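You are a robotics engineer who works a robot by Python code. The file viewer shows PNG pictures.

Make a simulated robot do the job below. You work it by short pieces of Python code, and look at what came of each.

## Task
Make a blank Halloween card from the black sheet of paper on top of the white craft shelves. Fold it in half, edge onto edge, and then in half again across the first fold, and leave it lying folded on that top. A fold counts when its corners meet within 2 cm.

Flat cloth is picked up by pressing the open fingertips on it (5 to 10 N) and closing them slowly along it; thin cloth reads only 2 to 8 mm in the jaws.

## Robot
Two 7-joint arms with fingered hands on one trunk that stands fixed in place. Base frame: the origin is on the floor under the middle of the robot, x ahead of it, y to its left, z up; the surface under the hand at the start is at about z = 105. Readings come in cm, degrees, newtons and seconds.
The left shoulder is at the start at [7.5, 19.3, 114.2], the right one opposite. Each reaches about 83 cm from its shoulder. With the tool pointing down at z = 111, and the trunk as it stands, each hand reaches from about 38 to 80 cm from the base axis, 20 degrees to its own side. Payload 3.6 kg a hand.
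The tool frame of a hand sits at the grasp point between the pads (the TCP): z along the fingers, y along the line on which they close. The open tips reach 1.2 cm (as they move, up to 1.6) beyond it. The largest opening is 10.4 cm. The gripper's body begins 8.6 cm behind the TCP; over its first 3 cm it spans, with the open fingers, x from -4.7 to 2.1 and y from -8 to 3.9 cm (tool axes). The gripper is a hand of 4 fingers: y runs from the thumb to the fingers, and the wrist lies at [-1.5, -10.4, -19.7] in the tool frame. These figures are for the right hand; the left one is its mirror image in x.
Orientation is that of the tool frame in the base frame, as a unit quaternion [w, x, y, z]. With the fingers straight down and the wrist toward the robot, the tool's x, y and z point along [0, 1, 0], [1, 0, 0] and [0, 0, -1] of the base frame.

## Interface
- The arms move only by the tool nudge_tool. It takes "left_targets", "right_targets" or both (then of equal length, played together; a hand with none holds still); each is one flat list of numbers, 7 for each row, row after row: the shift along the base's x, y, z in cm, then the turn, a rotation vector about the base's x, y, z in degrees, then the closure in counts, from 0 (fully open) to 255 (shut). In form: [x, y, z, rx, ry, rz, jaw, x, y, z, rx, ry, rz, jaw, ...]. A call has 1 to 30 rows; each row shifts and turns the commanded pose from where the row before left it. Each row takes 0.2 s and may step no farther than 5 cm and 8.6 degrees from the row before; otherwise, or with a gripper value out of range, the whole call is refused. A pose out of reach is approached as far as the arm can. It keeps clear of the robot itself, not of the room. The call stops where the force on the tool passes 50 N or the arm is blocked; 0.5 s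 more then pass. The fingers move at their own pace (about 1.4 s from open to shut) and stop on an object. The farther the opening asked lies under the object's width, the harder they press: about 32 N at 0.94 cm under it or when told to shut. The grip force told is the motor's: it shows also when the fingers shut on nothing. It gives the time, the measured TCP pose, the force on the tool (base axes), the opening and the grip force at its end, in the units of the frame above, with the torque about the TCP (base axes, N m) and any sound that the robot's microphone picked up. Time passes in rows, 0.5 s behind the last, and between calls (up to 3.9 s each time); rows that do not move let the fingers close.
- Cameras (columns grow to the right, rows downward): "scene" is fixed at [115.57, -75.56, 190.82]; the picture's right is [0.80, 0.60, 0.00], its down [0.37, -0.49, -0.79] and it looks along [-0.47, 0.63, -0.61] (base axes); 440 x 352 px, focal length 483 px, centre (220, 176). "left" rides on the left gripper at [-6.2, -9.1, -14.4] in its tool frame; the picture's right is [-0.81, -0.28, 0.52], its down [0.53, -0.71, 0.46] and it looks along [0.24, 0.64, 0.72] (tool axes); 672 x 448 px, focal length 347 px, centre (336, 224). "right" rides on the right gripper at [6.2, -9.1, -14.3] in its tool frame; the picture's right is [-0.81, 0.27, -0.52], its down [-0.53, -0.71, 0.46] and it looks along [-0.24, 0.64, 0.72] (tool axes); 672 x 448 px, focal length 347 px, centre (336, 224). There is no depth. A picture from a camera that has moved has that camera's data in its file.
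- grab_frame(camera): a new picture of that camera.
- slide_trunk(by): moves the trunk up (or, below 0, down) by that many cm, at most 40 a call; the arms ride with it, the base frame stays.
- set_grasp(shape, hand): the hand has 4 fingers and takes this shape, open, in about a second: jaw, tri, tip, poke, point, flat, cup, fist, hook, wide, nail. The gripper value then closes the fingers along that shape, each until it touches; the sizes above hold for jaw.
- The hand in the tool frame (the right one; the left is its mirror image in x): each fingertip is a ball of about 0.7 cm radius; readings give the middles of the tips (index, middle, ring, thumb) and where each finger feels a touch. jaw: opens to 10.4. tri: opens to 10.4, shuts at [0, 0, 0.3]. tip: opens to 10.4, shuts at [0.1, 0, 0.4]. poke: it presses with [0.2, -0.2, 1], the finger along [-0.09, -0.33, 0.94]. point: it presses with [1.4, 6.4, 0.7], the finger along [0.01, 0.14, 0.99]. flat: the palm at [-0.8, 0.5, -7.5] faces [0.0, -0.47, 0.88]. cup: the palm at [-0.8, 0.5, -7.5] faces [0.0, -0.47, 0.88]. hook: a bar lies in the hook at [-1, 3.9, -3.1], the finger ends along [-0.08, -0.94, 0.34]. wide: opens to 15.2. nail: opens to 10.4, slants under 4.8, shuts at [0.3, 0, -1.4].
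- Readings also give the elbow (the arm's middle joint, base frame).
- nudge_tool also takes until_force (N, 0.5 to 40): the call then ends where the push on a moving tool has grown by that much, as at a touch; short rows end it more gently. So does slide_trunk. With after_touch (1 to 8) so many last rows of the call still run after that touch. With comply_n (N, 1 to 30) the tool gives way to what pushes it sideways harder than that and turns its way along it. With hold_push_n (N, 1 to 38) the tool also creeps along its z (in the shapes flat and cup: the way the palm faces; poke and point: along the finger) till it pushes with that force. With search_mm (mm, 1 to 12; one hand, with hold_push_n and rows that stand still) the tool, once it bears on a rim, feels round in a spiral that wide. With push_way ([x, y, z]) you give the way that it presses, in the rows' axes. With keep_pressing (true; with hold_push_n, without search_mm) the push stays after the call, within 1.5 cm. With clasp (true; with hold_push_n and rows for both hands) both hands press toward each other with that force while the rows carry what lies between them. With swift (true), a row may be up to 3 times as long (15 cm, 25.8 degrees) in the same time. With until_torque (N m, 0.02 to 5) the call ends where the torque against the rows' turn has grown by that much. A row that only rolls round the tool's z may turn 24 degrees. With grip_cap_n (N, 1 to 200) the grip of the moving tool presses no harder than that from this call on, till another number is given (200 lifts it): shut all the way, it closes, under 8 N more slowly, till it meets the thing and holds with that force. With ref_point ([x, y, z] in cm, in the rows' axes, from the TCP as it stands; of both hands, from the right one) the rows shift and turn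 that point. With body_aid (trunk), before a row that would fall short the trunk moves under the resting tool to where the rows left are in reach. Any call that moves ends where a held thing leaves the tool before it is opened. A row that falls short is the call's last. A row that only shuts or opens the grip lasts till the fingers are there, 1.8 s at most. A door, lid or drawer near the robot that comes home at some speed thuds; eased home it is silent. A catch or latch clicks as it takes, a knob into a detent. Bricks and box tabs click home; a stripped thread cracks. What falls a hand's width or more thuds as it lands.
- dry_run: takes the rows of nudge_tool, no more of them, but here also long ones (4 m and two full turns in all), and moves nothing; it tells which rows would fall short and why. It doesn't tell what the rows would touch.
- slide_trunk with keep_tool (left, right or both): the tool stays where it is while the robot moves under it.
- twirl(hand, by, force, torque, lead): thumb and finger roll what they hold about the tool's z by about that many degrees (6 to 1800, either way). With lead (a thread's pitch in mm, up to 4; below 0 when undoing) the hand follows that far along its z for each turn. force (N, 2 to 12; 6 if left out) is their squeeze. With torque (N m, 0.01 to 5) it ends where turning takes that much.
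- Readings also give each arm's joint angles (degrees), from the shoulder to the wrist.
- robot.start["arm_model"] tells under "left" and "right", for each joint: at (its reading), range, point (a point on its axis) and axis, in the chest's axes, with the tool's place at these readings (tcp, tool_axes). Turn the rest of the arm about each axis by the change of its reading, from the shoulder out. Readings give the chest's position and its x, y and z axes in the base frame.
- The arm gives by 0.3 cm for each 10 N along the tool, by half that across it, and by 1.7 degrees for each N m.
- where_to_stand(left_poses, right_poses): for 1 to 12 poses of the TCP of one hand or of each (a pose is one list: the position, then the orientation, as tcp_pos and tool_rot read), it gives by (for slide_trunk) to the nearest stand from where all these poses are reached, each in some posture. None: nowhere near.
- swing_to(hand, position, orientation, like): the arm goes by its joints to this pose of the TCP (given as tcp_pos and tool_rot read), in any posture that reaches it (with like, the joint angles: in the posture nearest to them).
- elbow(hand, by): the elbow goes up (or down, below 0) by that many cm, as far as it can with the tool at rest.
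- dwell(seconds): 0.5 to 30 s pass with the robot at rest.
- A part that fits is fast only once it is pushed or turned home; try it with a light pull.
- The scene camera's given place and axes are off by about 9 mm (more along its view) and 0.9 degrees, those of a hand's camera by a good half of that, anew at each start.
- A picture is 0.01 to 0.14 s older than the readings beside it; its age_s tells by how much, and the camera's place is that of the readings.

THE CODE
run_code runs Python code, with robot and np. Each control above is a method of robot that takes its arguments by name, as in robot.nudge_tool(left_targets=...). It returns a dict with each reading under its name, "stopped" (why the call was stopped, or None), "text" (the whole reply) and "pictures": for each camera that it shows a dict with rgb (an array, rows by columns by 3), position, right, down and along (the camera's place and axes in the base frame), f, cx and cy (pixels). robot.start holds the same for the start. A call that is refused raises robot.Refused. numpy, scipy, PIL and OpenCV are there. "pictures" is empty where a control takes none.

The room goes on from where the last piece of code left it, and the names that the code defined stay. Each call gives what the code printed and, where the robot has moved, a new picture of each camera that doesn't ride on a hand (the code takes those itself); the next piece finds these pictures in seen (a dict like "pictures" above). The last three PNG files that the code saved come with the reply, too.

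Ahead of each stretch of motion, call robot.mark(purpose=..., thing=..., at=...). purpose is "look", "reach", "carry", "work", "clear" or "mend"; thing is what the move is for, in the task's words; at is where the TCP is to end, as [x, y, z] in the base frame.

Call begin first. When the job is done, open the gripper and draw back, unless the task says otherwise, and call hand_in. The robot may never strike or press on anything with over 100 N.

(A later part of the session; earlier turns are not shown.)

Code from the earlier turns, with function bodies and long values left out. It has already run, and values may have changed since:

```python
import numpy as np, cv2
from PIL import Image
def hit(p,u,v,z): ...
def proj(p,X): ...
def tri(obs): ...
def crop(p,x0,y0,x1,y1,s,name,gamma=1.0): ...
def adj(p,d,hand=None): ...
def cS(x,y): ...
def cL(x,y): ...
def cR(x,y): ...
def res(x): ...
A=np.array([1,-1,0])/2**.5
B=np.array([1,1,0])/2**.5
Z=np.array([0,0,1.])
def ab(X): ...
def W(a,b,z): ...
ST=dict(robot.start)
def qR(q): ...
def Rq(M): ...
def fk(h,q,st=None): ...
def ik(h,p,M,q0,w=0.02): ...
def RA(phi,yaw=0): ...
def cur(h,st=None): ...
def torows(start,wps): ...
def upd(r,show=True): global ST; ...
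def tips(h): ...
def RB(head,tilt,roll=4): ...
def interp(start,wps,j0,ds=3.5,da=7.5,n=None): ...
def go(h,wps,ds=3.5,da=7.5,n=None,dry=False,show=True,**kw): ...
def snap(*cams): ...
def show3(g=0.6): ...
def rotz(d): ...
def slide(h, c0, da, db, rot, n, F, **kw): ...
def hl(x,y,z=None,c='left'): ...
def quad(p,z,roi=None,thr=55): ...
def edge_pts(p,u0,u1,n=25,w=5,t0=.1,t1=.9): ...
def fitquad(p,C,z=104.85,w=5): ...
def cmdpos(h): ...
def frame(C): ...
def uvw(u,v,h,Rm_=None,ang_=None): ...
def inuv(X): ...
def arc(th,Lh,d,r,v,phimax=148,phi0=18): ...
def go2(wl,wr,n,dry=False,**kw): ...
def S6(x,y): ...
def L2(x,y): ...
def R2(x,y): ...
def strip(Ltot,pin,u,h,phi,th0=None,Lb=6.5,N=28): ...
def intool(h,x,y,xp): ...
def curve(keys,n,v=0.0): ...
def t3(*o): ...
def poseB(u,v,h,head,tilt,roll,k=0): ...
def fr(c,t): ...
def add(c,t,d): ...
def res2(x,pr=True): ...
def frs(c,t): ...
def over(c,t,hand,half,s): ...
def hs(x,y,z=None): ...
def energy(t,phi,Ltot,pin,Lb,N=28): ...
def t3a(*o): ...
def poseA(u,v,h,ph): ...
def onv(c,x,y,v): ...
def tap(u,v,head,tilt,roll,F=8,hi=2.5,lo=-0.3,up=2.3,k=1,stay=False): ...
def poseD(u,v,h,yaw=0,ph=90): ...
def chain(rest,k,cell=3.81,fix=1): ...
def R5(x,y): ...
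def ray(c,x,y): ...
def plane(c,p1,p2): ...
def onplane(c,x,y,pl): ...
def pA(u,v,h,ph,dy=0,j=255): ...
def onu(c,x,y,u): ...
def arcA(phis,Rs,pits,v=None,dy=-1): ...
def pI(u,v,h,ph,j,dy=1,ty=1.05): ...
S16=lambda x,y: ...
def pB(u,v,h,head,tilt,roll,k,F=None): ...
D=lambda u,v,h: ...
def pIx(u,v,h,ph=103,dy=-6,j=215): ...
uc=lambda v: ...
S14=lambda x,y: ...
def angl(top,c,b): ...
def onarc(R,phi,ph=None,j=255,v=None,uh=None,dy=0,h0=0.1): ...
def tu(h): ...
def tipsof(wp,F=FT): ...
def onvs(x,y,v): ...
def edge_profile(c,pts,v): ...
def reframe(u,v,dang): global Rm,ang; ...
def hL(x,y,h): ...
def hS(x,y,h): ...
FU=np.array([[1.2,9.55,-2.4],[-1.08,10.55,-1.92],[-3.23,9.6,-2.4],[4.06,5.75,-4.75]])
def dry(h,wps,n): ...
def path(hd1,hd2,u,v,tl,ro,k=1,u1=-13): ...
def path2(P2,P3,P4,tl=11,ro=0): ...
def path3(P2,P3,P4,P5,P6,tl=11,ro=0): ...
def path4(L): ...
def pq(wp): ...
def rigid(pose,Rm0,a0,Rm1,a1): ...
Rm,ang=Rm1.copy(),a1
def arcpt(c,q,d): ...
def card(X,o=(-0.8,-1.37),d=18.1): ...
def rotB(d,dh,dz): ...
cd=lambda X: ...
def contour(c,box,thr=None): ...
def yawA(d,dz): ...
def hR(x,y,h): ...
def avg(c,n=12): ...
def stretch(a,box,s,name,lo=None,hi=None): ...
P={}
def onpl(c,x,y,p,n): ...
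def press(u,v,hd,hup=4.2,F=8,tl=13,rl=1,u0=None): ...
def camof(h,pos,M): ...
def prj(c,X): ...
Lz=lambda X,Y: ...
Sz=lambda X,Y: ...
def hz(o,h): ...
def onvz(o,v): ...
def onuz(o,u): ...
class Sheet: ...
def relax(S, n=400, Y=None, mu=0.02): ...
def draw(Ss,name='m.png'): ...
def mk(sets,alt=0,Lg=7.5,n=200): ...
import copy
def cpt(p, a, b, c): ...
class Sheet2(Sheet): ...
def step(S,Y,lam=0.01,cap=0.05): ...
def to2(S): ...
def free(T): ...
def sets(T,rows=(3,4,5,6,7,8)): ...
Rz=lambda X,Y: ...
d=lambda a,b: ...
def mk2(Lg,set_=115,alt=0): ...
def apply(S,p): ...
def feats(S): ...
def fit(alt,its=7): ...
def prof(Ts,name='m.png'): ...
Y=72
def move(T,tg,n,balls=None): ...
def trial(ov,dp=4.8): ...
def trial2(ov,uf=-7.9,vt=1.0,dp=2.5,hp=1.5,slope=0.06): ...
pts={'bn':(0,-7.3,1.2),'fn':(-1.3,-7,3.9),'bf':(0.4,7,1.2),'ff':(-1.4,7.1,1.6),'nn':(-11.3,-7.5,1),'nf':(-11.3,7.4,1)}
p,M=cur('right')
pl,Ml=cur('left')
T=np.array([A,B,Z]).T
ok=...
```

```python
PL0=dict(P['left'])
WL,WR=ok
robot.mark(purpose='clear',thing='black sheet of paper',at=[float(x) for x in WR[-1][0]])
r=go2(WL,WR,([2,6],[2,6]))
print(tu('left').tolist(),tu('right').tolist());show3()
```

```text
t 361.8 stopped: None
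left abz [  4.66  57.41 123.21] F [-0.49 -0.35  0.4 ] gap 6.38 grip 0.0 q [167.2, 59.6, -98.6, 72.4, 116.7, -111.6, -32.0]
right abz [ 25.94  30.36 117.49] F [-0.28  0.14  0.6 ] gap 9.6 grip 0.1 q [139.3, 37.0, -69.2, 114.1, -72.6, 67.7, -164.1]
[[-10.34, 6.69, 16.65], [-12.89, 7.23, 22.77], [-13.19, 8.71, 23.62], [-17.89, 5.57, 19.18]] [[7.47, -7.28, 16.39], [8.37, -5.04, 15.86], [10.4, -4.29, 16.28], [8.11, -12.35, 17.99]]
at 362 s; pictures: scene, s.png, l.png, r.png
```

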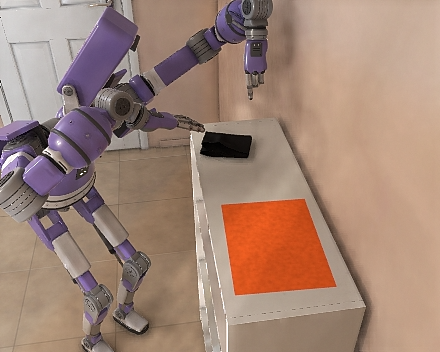

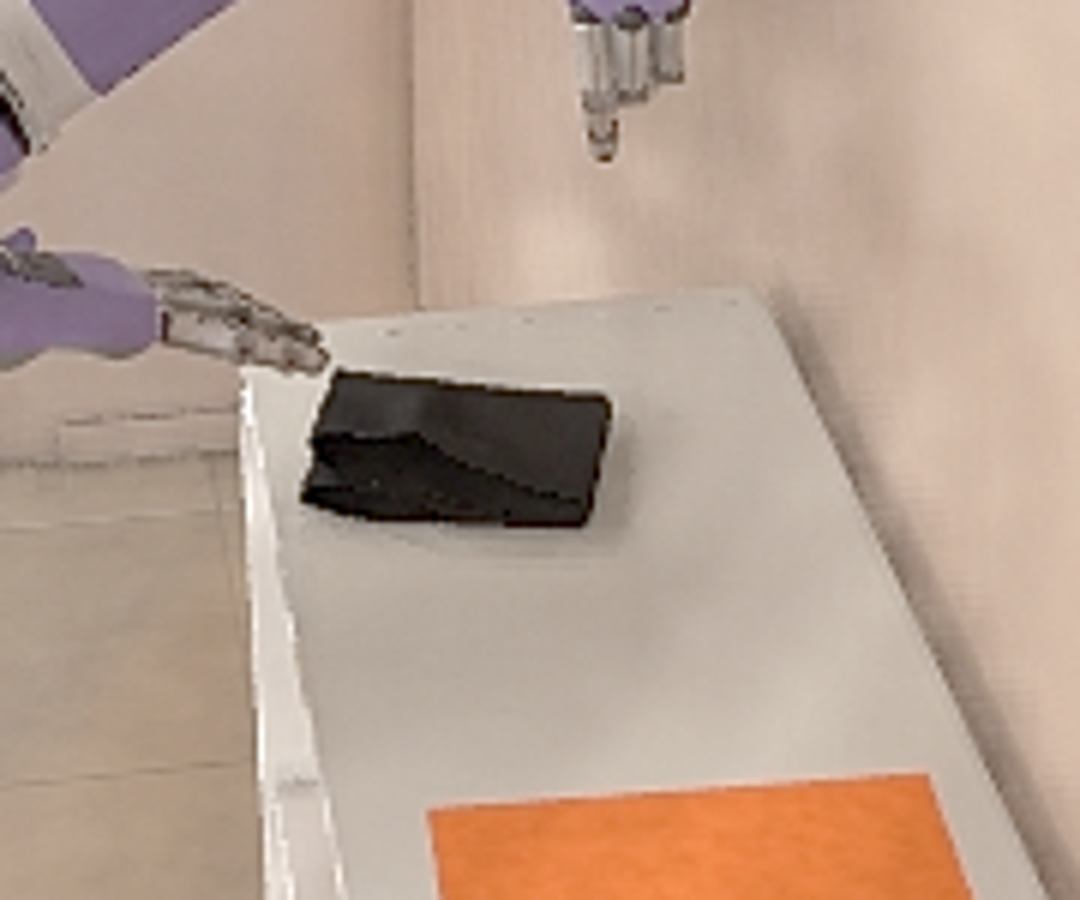

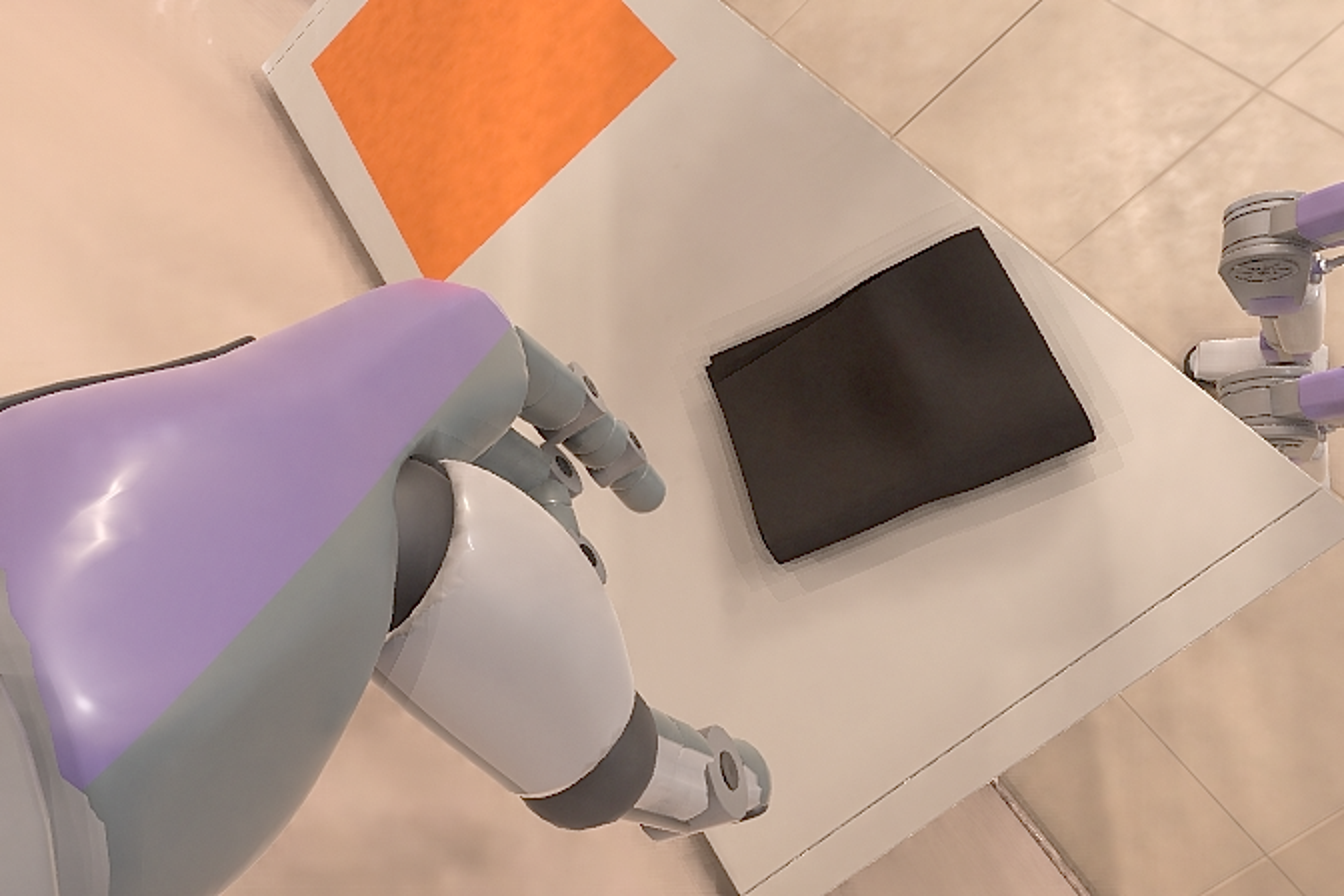

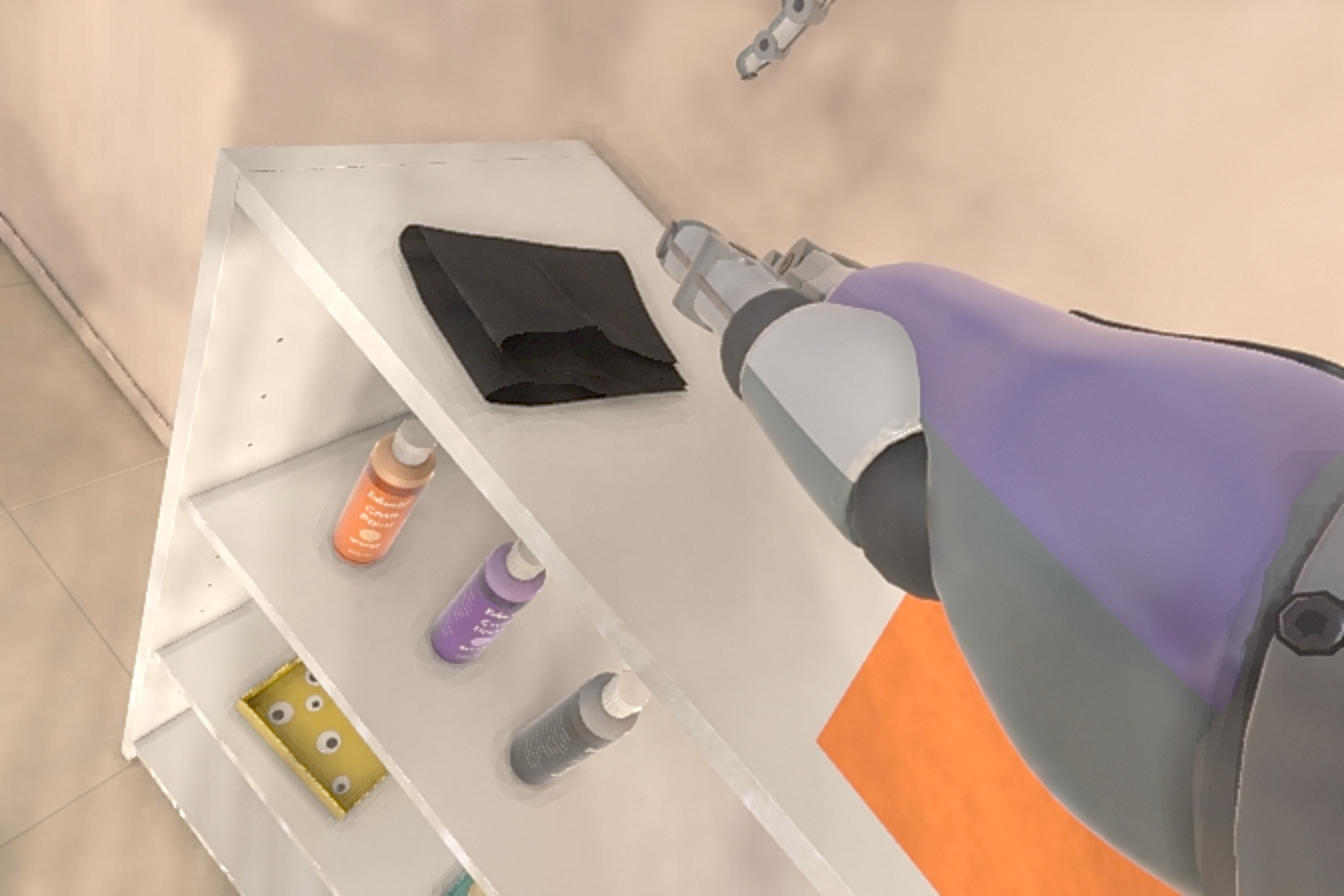

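```python
aL=avg('left',24);aR=avg('right',24)
stretch(aL,(345,165,385,205),24,'l.png');stretch(aR,(235,150,355,212),12,'r.png',0,60)
g=aR[165:205,315:355].mean(2);Image.fromarray((np.clip(g/70,0,1)**0.8*255).astype(np.uint8)).resize((960,960),Image.BICUBIC).save('s.png')
```

```text
0.29506943 17.26111
0 60
at 362 s; pictures: l.png, r.png, s.png
```

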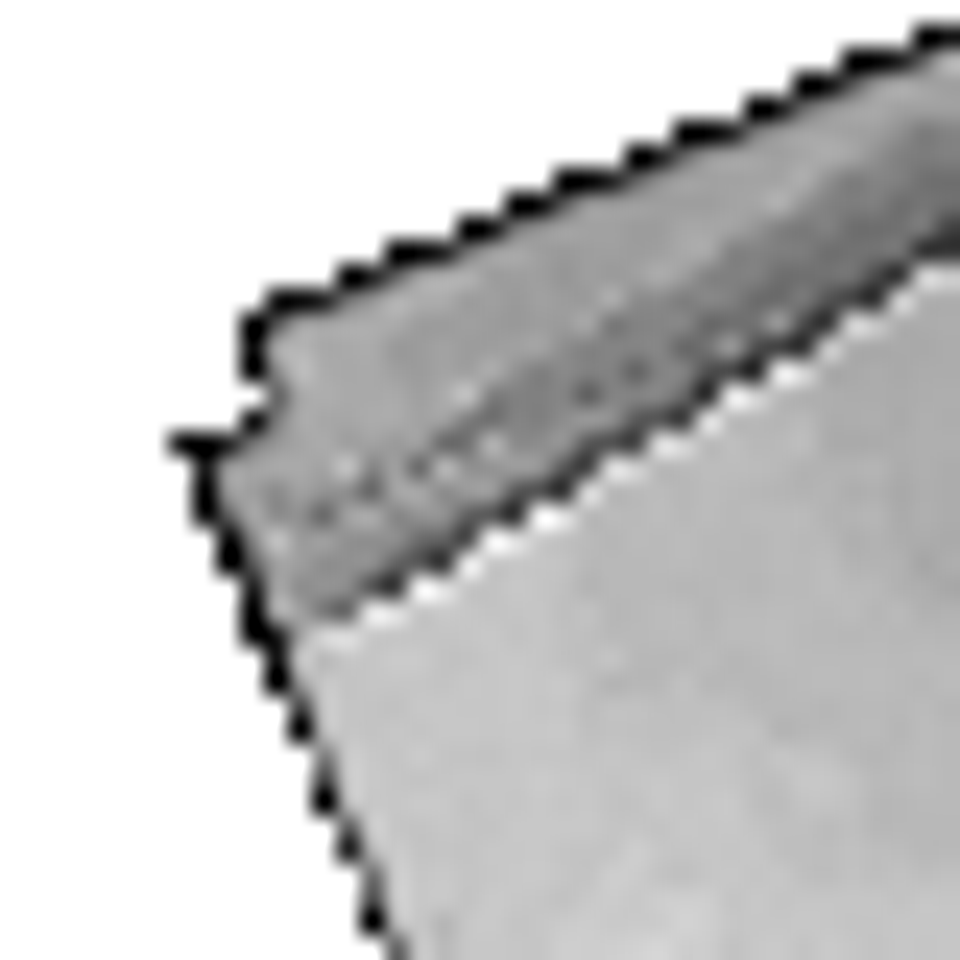

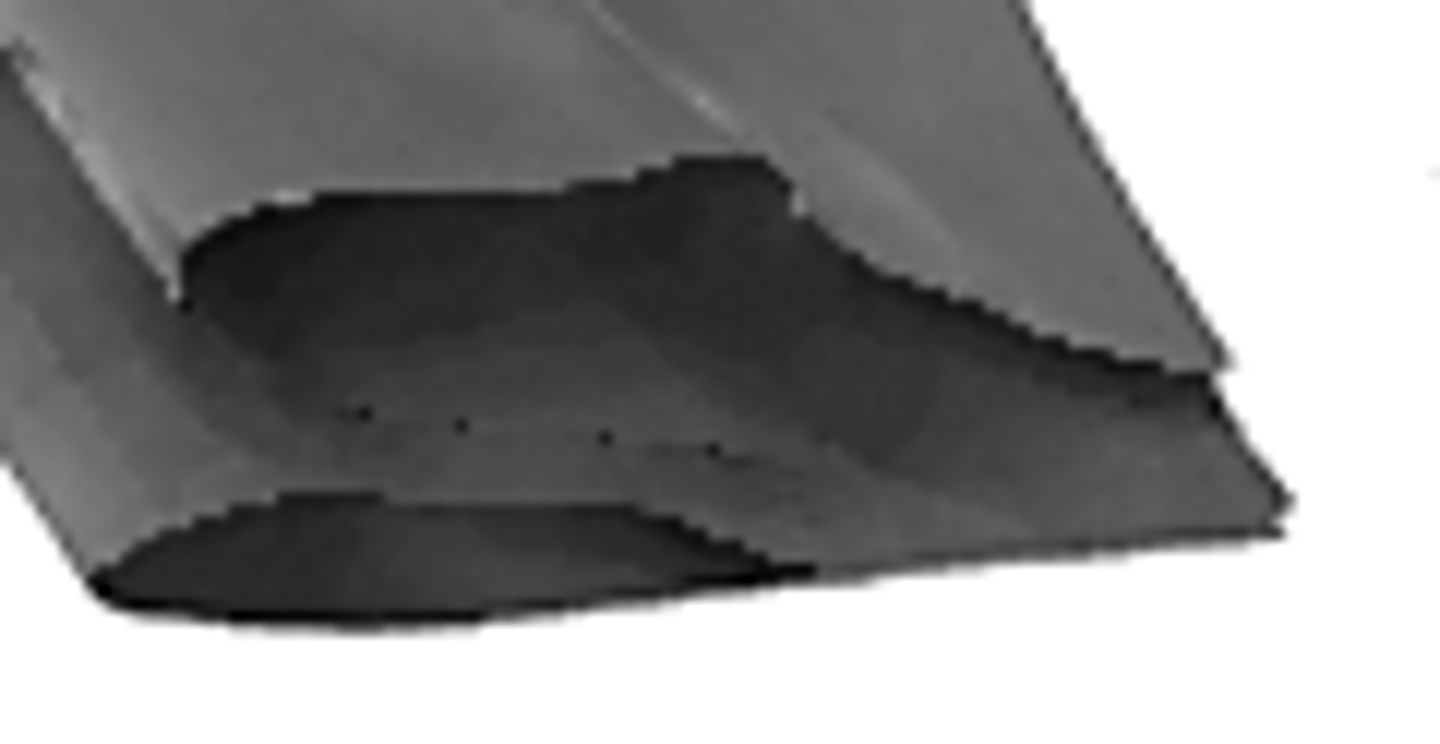

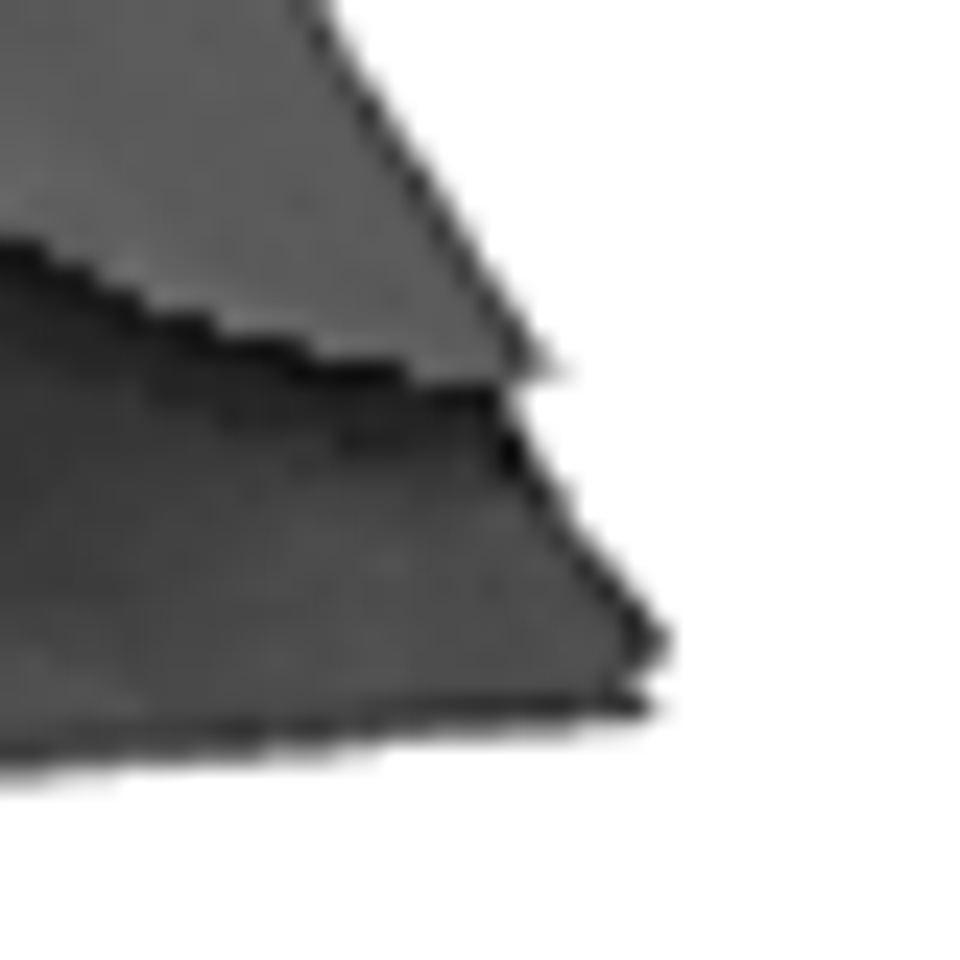

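```python
L0=lambda X,Y:(PL0,310+X/5,65+Y/5)
Ln=lambda X,Y:(P['left'],345+X/24,165+Y/24)
Rn=lambda X,Y:(P['right'],315+X/24,165+Y/24)
R12=lambda X,Y:(P['right'],235+X/12,150+Y/12)
cc={}
for k,o in {'L1':(L0(76,496),Ln(172,438),Rn(680,655)),'L2':(L0(95,458),Ln(228,305),Rn(660,718)),'L4':(L0(116,572),Ln(262,652),Rn(562,380)),
            'bn':(L0(1023,52),R12(88,590)),'fn':(L0(1092,97),L2(978,227),R12(180,275)),'ridge':(L0(675,318),R12(750,155))}.items():
    X_,e=t3(*o);cc[k]=X_;print(k,X_,np.round(e,1).tolist(),np.round(ab(uvw(*X_)),1))
cc['L3']=t3(L0(103,538),Ln(222,550),Rn(580,520))[0];print('L3',cc['L3'])
for a_,b_ in [('L1','L2'),('L3','L4'),('L1','L4'),('L2','L3'),('L2','L4'),('L1','L3'),('bn','fn')]:
    dv=cc[a_]-cc[b_];print(a_,b_,round(float(np.linalg.norm(dv)),2),'level',round(float(np.linalg.norm(dv[:2])),2))
```

```text
L1 [0.07 7.47 1.03] [[1.8, -0.1], [-0.6, 0.4], [0.7, 0.3]] [ 18.4  54.5 106. ]
L2 [0.49 6.96 1.1 ] [[1.3, -0.1], [-0.2, 0.4], [0.7, 0.3]] [ 18.7  53.9 106.1]
L4 [-1.38  7.25  1.54] [[1.8, 0.0], [-0.0, 0.5], [1.2, 0.4]] [ 17.   54.7 106.5]
bn [ 0.   -7.29  1.31] [[-0.2, -0.1], [-0.1, -0.1]] [ 14.   40.4 106.3]
fn [-1.23 -7.04  3.76] [[0.4, -0.9], [-1.2, 0.4], [-0.8, -0.4]] [ 12.9  41.  108.8]
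ridge [-1.7  -1.36  4.57] [[0.2, 0.1], [0.2, 0.1]] [ 14.1  46.6 109.6]
L3 [-0.73  7.31  1.17]
L1 L2 0.67 level 0.67
L3 L4 0.75 level 0.65
L1 L4 1.55 level 1.46
L2 L3 1.27 level 1.27
L2 L4 1.95 level 1.9
L1 L3 0.83 level 0.81
bn fn 2.76 level 1.26
at 362 s; pictures: none, as the robot has not moved
```

```python
def base_model(under):
    Sb=mk([('u',6,110),('u',7,70),('v',8,100),('v',5,45,(9,12)),('u',4,30,None,(0,5)),('u',6,110-under,None,(7,8)),('u',6,110-under,None,(4,6))],0,5.8,100)
    Tm=to2(Sb);free(Tm)
    for k in range(80): step(Tm,None)
    return Tm
def trial3(T_,ul,ue,du2=1.35,dh2=0.0,spots=(6.4,1.7)):
    Tm=copy.deepcopy(T_);x=Tm.x.reshape(13,17,3);u0=x[0,4,0];v0=x[0,4,1];snaps=[]
    for v in spots:
        Tm.mp=[(Tm.mat(5,j),Tm.at(Tm.mat(5,j)),[3,3,0]) for j in (1,4)]
        Tm.balls=[(np.array([u0+ul,v0+v,3.6]),0.75),(np.array([u0+ul+du2,v0+v,3.6+dh2]),0.75)]
        move(Tm,None,130,[[u0+ue,v0+v,1.3],[u0+ue+du2,v0+v,1.3+dh2]]);snaps.append(Tm.x.copy());Tm.balls=[];move(Tm,None,50)
    free(Tm)
    for k in range(120): step(Tm,Y,lam=0.005,cap=0.07)
    snaps.append(Tm.x.copy());print(ul,ue,Tm.rep());sets(Tm,(5,6,7,8));return snaps
Y=70
Tb=base_model(15);print(Tb.rep())
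sn=trial3(Tb,-10.8,-10.2)+trial3(Tb,-10.2,-9.6);prof([Tb.x]+sn)
```

```text
[('u', 6, 110), ('u', 7, 70), ('v', 8, 100), ('v', 5, 45, (9, 12)), ('u', 4, 30, None, (0, 5)), ('u', 6, 95, None, (7, 8)), ('u', 6, 95, None, (4, 6))] 0 5.8 (np.float64(14.077), np.float64(0.0192)) 
     far 12 0.5 34 2.4 14 2.97 23 1.14 24 3.16 | h [0.1 0.2 0.4 2.5] du4 -1.75 | near 3.26 h 0.6 3.5 du -1.2 | top 4.1
far 12 0.7 34 2.95 14 3.38 23 1.09 24 3.65 | h [0.1 0.2 0.4 2.9] du4 -1.86 | near 3.85 h 0.5 4.0 du -1.5 | top 4.6
-10.8 -10.2 far 12 0.69 34 2.84 14 3.22 23 1.03 24 3.49 | h [0.1 0.2 0.4 2.8] du4 -1.81 | near 3.85 h 0.5 4.0 du -1.5 | top 4.5
   i 5 outer near>far [0 0 0 0 0 0 0 0] inner [0 0 0 0 0 0 0 0]
   i 6 outer near>far [110 110 110 110  95  95 110  95] inner [110 110 110 110 102 101 110 105]
   i 7 outer near>far [70 70 70 70 70 70 70 70] inner [70 70 70 70 70 70 70 70]
   i 8 outer near>far [0 0 0 0 0 0 0 0] inner [0 0 0 0 0 0 0 0]
-10.2 -9.6 far 12 0.71 34 2.6 14 3.04 23 1.07 24 3.4 | h [0.1 0.3 0.4 2.5] du4 -1.85 | near 3.67 h 0.5 3.9 du -1.1 | top 4.3
   i 5 outer near>far [0 0 0 0 0 0 0 0] inner [0 0 0 0 0 0 0 0]
   i 6 outer near>far [110 110 110 110  95  95 110  95] inner [110 110 110 110  96  96 110 106]
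   i 7 outer near>far [70 70 70 70 70 70 70 70] inner [70 70 70 70 70 70 70 70]
   i 8 outer near>far [0 0 0 0 0 0 0 0] inner [0 0 0 0 0 0 0 0]
at 362 s; pictures: m.png
```

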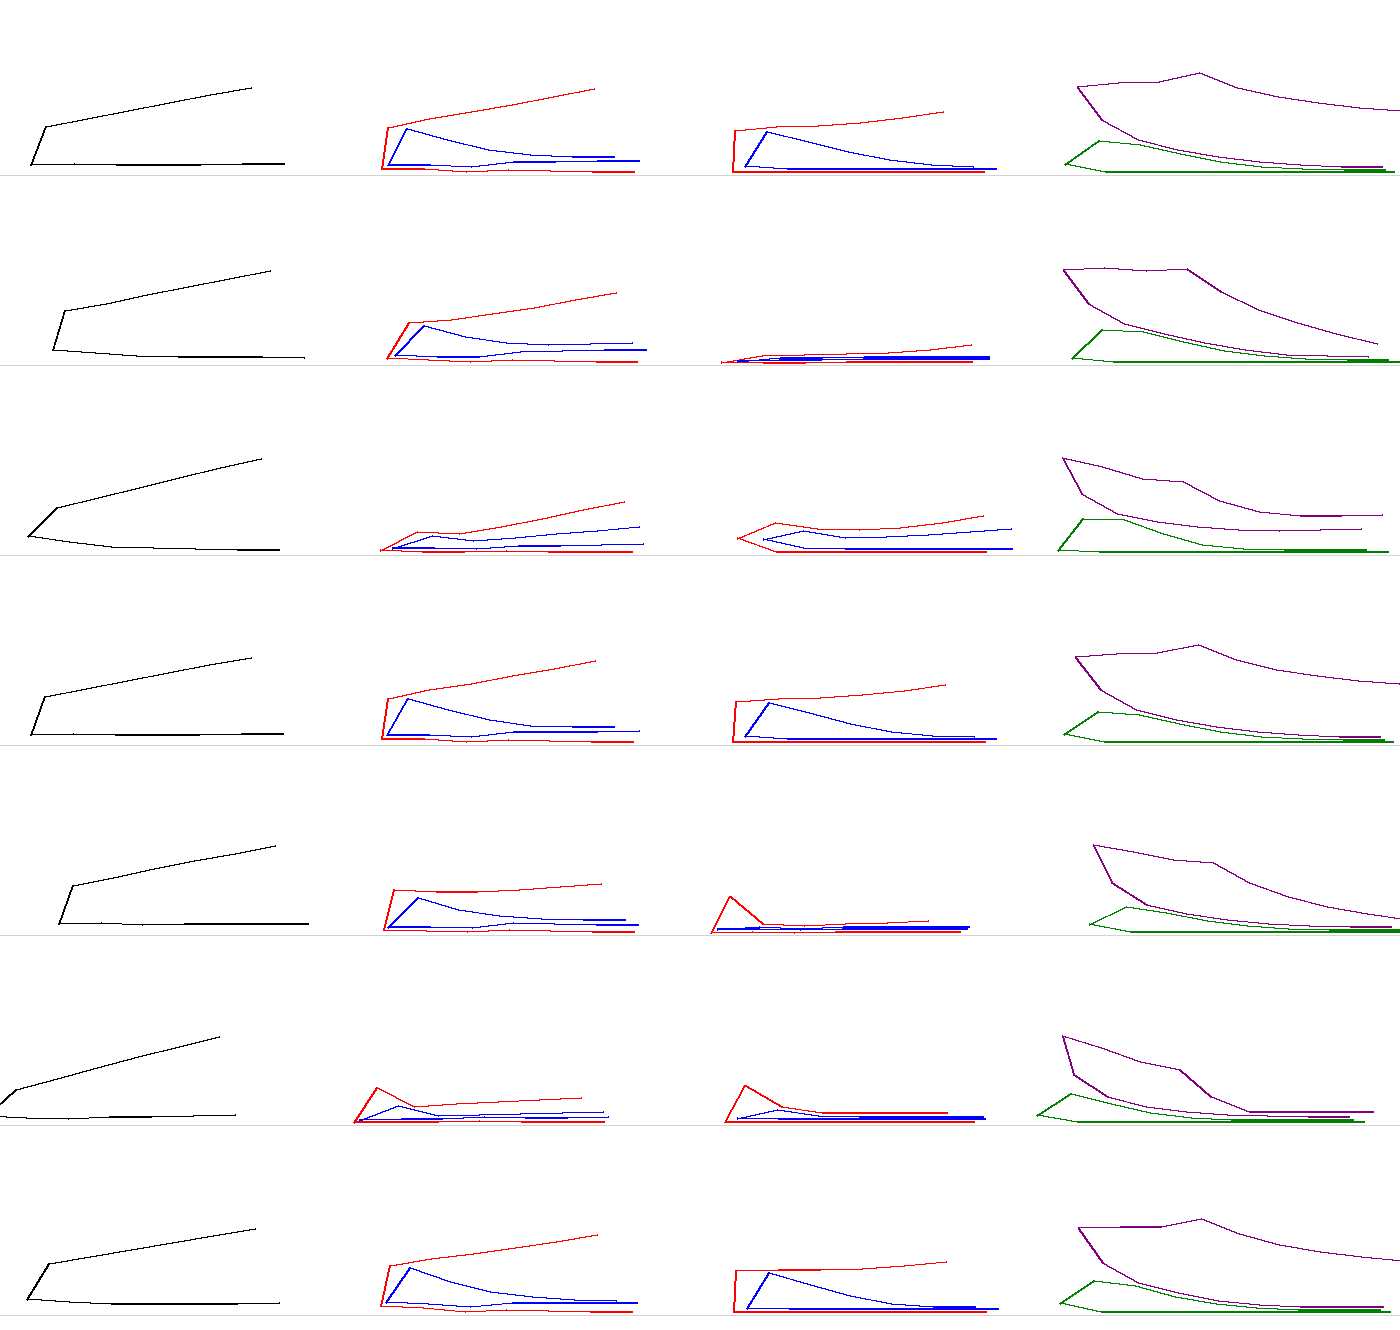

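```python
Rm0,ang0=Rm.copy(),ang
wb=[pB(-7.5,-5.8,8.0,28,14,3,1,FU),pB(-10.5,-5.8,4.3,26,13,3,1,FU),pB(-10.0,-5.8,0.4,26,13,3,1,FU)]
piv=uvw(-10.0,-5.8,0);Rz_=rotz(11);sh=W(3.0,0.8,0)
wd=(piv+sh+Rz_@(wb[2][0]-piv),Rz_@wb[2][1],0)
print(tipsof(wb[2],FU).tolist());print(dry('right',wb+[wd],[7,2,2,3]))
o=ab(piv+sh+Rz_@(uvw(0,0,0)-piv));Rm,ang=np.array(o[:2]),ang0+11
print('after turn',Rm,ang,[np.round(ab(uvw(*q)),1).tolist() for q in [(0,-7.5,0),(-11.4,-7.5,0),(-11.4,7.5,0)]])
def pT(u,v,h,ph,dy=0):
    M=RA(ph,ang+dy);return (uvw(u,v,h)-M@np.array([-0.19,0.58,0.28]),M,255)
wa=[pT(-10.3,-1.5,9,103,0),pT(-10.3,-2.4,0.8,103,0),pT(-10.3,7.6,0.8,103,0)]
Rm,ang=Rm0.copy(),ang0
pl_=interp(cur('left'),[(cur('left')[0],cur('left')[1],0)]+wa,0,n=[14,4,3,5]);pr_=interp(cur('right'),wb+[wd,wd],0,n=[7,2,2,3,12])
print(robot.dry_run(left_targets=torows(cur('left'),pl_),right_targets=torows(cur('right'),pr_))['text'][:600])
```

```text
[[-11.56, -7.77, 0.72], [-10.0, -5.8, 0.4], [-7.6, -5.79, 0.5], [-12.19, -12.84, 2.16]]
right hand would fall short: row 11 (row 11: the arm would meet the other arm; short by 1.2 cm and 0.0 degrees; another posture of the arm reaches the last pose; with bod
after turn [18.46 50.3 ] -6.159999999999997 [[17.7, 42.8, 105.0], [6.3, 44.1, 105.0], [7.9, 59.0, 105.0]]
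right hand would fall short: row 11 (row 11: the arm would meet the other arm; short by 1.2 cm and 0.0 degrees; another posture of the arm reaches the last pose; with body_aid the robot looks for a place from which the rows are in reach)
left fingertips at the last pose, as now bent (base frame): [[51.4, 31.4, 104.6], [49.1, 35.7, 110.8], [50.2, 36.8, 111.8], [44.4, 40.2, 107.3]]
right fingertips at the last pose, as now bent (base frame): [[35.4, 26.8, 106.1], [37.9, 26.8, 105.6], [39.4, 25.1, 105.8], [31.0, 24.1, 107.3]]
at 362 s; pictures: scene
```

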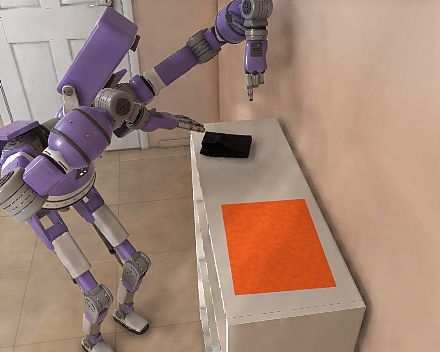

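```python
best=None
for hd,tl in [(32,13),(35,15),(38,15)]:
    Rm,ang=Rm0.copy(),ang0
    wb=[pB(-7.5,-5.8,8.0,hd+2,tl+1,3,1,FU),pB(-10.5,-5.8,4.3,hd,tl,3,1,FU),pB(-10.0,-5.8,-0.8,hd,tl,3,1,FU)]
    wd=(piv+sh+Rz_@(wb[2][0]-piv),Rz_@wb[2][1],0)
    Rm,ang=np.array(o[:2]),ang0+11
    wa=[pT(-10.3,-1.5,9,103,0),pT(-10.3,-2.4,0.8,103,0),pT(-10.3,7.6,0.8,103,0)]
    Rm,ang=Rm0.copy(),ang0
    pl_=interp(cur('left'),[(cur('left')[0],cur('left')[1],0)]+wa,0,n=[14,4,3,5]);pr_=interp(cur('right'),wb+[wd,wd],0,n=[7,2,2,3,12])
    txt=robot.dry_run(left_targets=torows(cur('left'),pl_),right_targets=torows(cur('right'),pr_))['text'].split('\n')[0];print(hd,tl,txt[:200])
    if best is None and txt.startswith('every row'): best=(hd,tl)
print(best)
```

```text
32 13 every row is in reach
35 15 every row is in reach
38 15 every row is in reach
(32, 13)
at 362 s; pictures: scene
```

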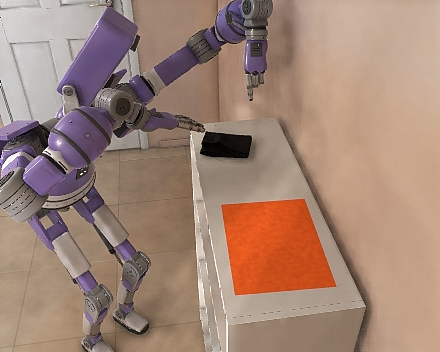

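```python
hd,tl=33,14
wb=[pB(-7.5,-5.8,8.0,hd+2,tl+1,3,1,FU),pB(-10.4,-5.8,4.3,hd,tl,3,1,FU),pB(-9.9,-5.8,0.9,hd,tl,3,1,FU),pB(-9.9,-5.8,-1.2,hd,tl,3,1,FU)]
robot.mark(purpose='mend',thing='black sheet of paper',at=[float(x) for x in wb[2][0]])
r=go('right',wb[:2],n=[7,3],show=False);print(r['stopped'],tu('right').tolist())
r=go('right',wb[2:],n=[6,4],until_force=8);print(tu('right').tolist());show3()
```

```text
None [[-11.9, -7.75, 5.09], [-10.69, -5.66, 4.58], [-8.54, -5.28, 4.83], [-11.98, -12.95, 6.38]]
t 367.4 stopped: stopped in row 10 (right hand): the force on the tool changed by as much as was asked; the commanded pose now lies on the row's line, as far along as the tool got
left abz [  4.66  57.37 123.21] F [-0.49 -0.21  0.  ] gap 10.38 grip 0.1 q [166.6, 59.5, -97.8, 72.4, 116.3, -111.9, -31.8]
right abz [  6.68  34.99 101.06] F [-0.28  1.98  5.6 ] gap 0.0 grip 0.1 q [132.6, 5.6, -91.4, 131.7, -133.1, 62.9, -97.2]
[[-10.93, -8.03, 1.05], [-9.74, -5.81, 0.91], [-7.2, -5.44, 0.83], [-10.81, -13.15, 2.3]]
at 367 s; pictures: scene, s.png, l.png, r.png
```

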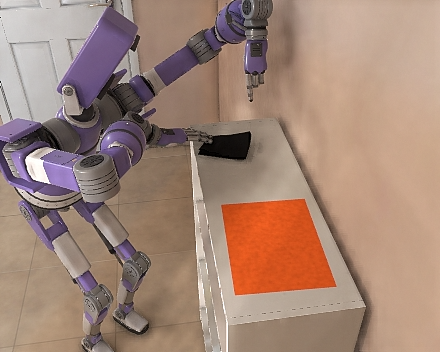

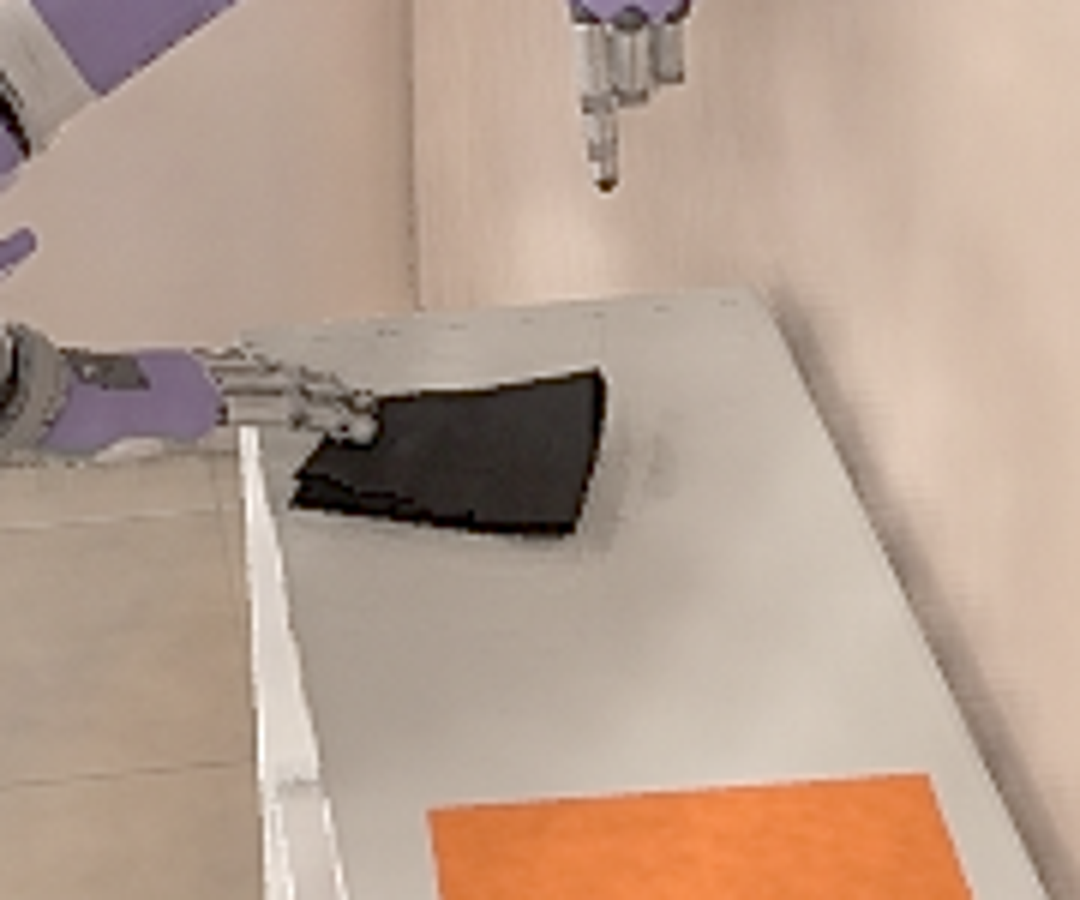

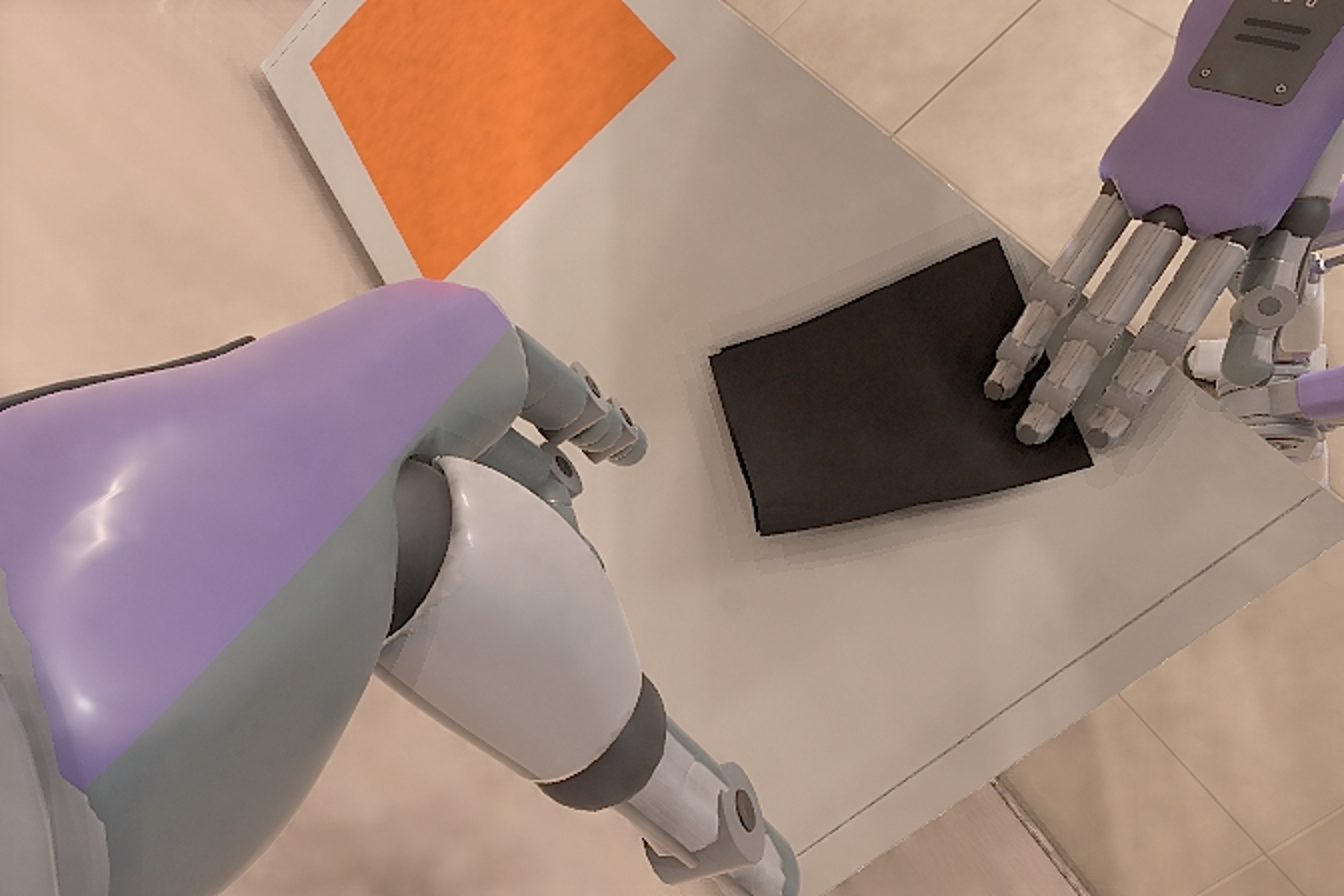

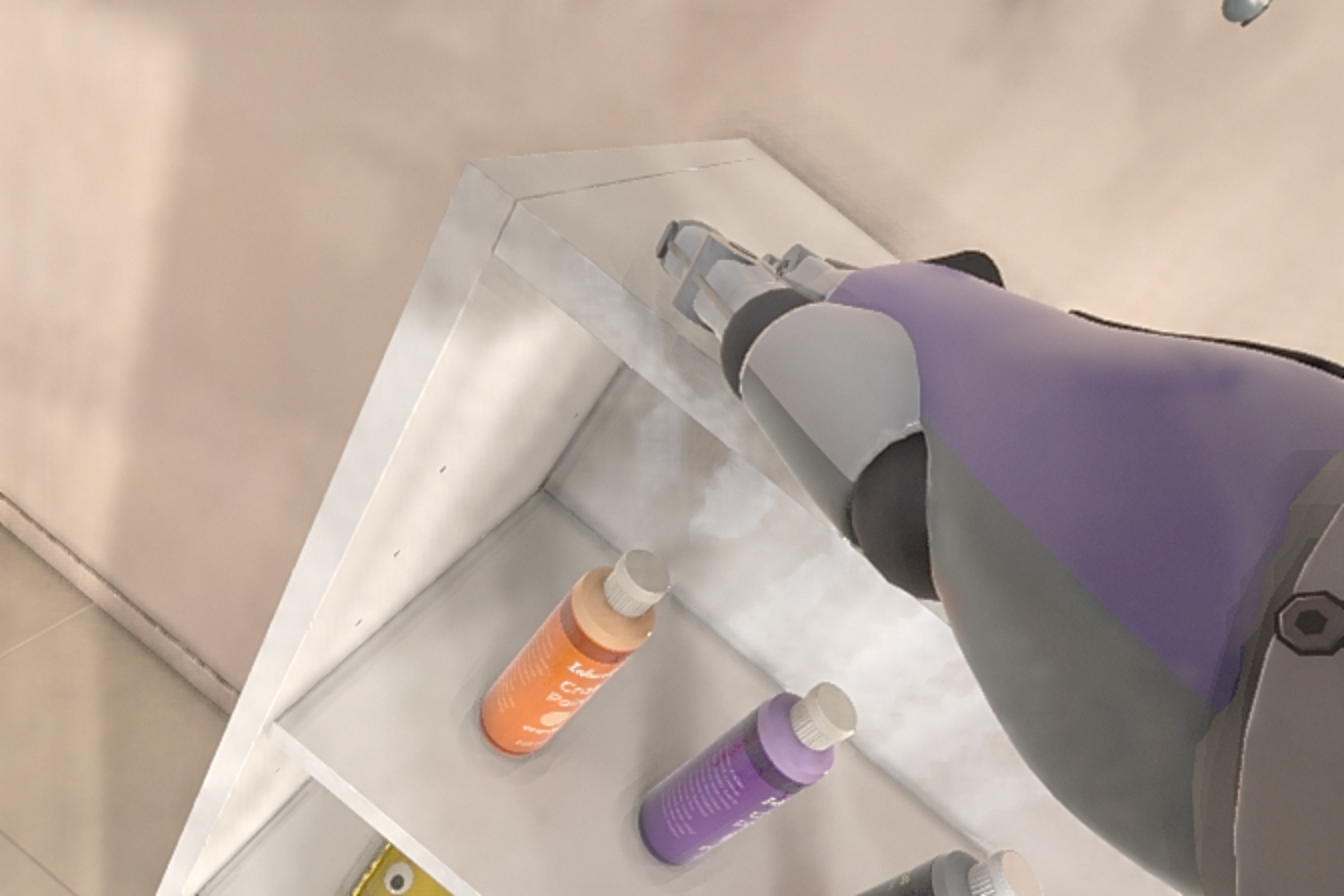

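```python
print('nose near',hL(1093,465,0.2),'corner',t3(L2(999,237),S6(296,478))[0],'far',t3(L2(709,357),S6(577,528))[0],'nose far',t3(L2(758,536),S6(603,372))[0])
p,M=cur('right');piv=uvw(*tu('right')[1][:2],0);Rz_=rotz(15);sh=W(3.0,1.0,0)
wd=(piv+sh+Rz_@(p-piv),Rz_@M,0)
txt=dry('right',[wd],[7]);print(txt)
if txt.startswith('every row'):
    robot.mark(purpose='mend',thing='black sheet of paper',at=[float(x) for x in wd[0]])
    r=go('right',[wd,wd],n=[7,1],hold_push_n=7,push_way=[0,0,-1],keep_pressing=True);print(tu('right').tolist());show3()
```

```text
nose near [-12.27  -7.11   0.2 ] corner [-1.16 -8.05  1.61] far [0.46 6.82 1.06] nose far [-10.23   7.04   3.63]
every row is in reach
t 369.2 stopped: None
left abz [  4.66  57.35 123.22] F [-0.49 -0.49  0.2 ] gap 10.38 grip 0.1 q [166.6, 59.6, -97.8, 72.4, 116.3, -111.9, -31.8]
right abz [ 11.79  36.78 101.14] F [-1.7   0.14  7.5 ] gap 0.0 grip 0.1 q [133.9, 18.2, -95.9, 124.1, -115.3, 37.4, -131.0]
[[-8.17, -6.55, 1.1], [-7.56, -4.2, 0.78], [-5.3, -2.97, 0.92], [-6.69, -11.44, 2.35]]
at 369 s; pictures: scene, s.png, l.png, r.png
```

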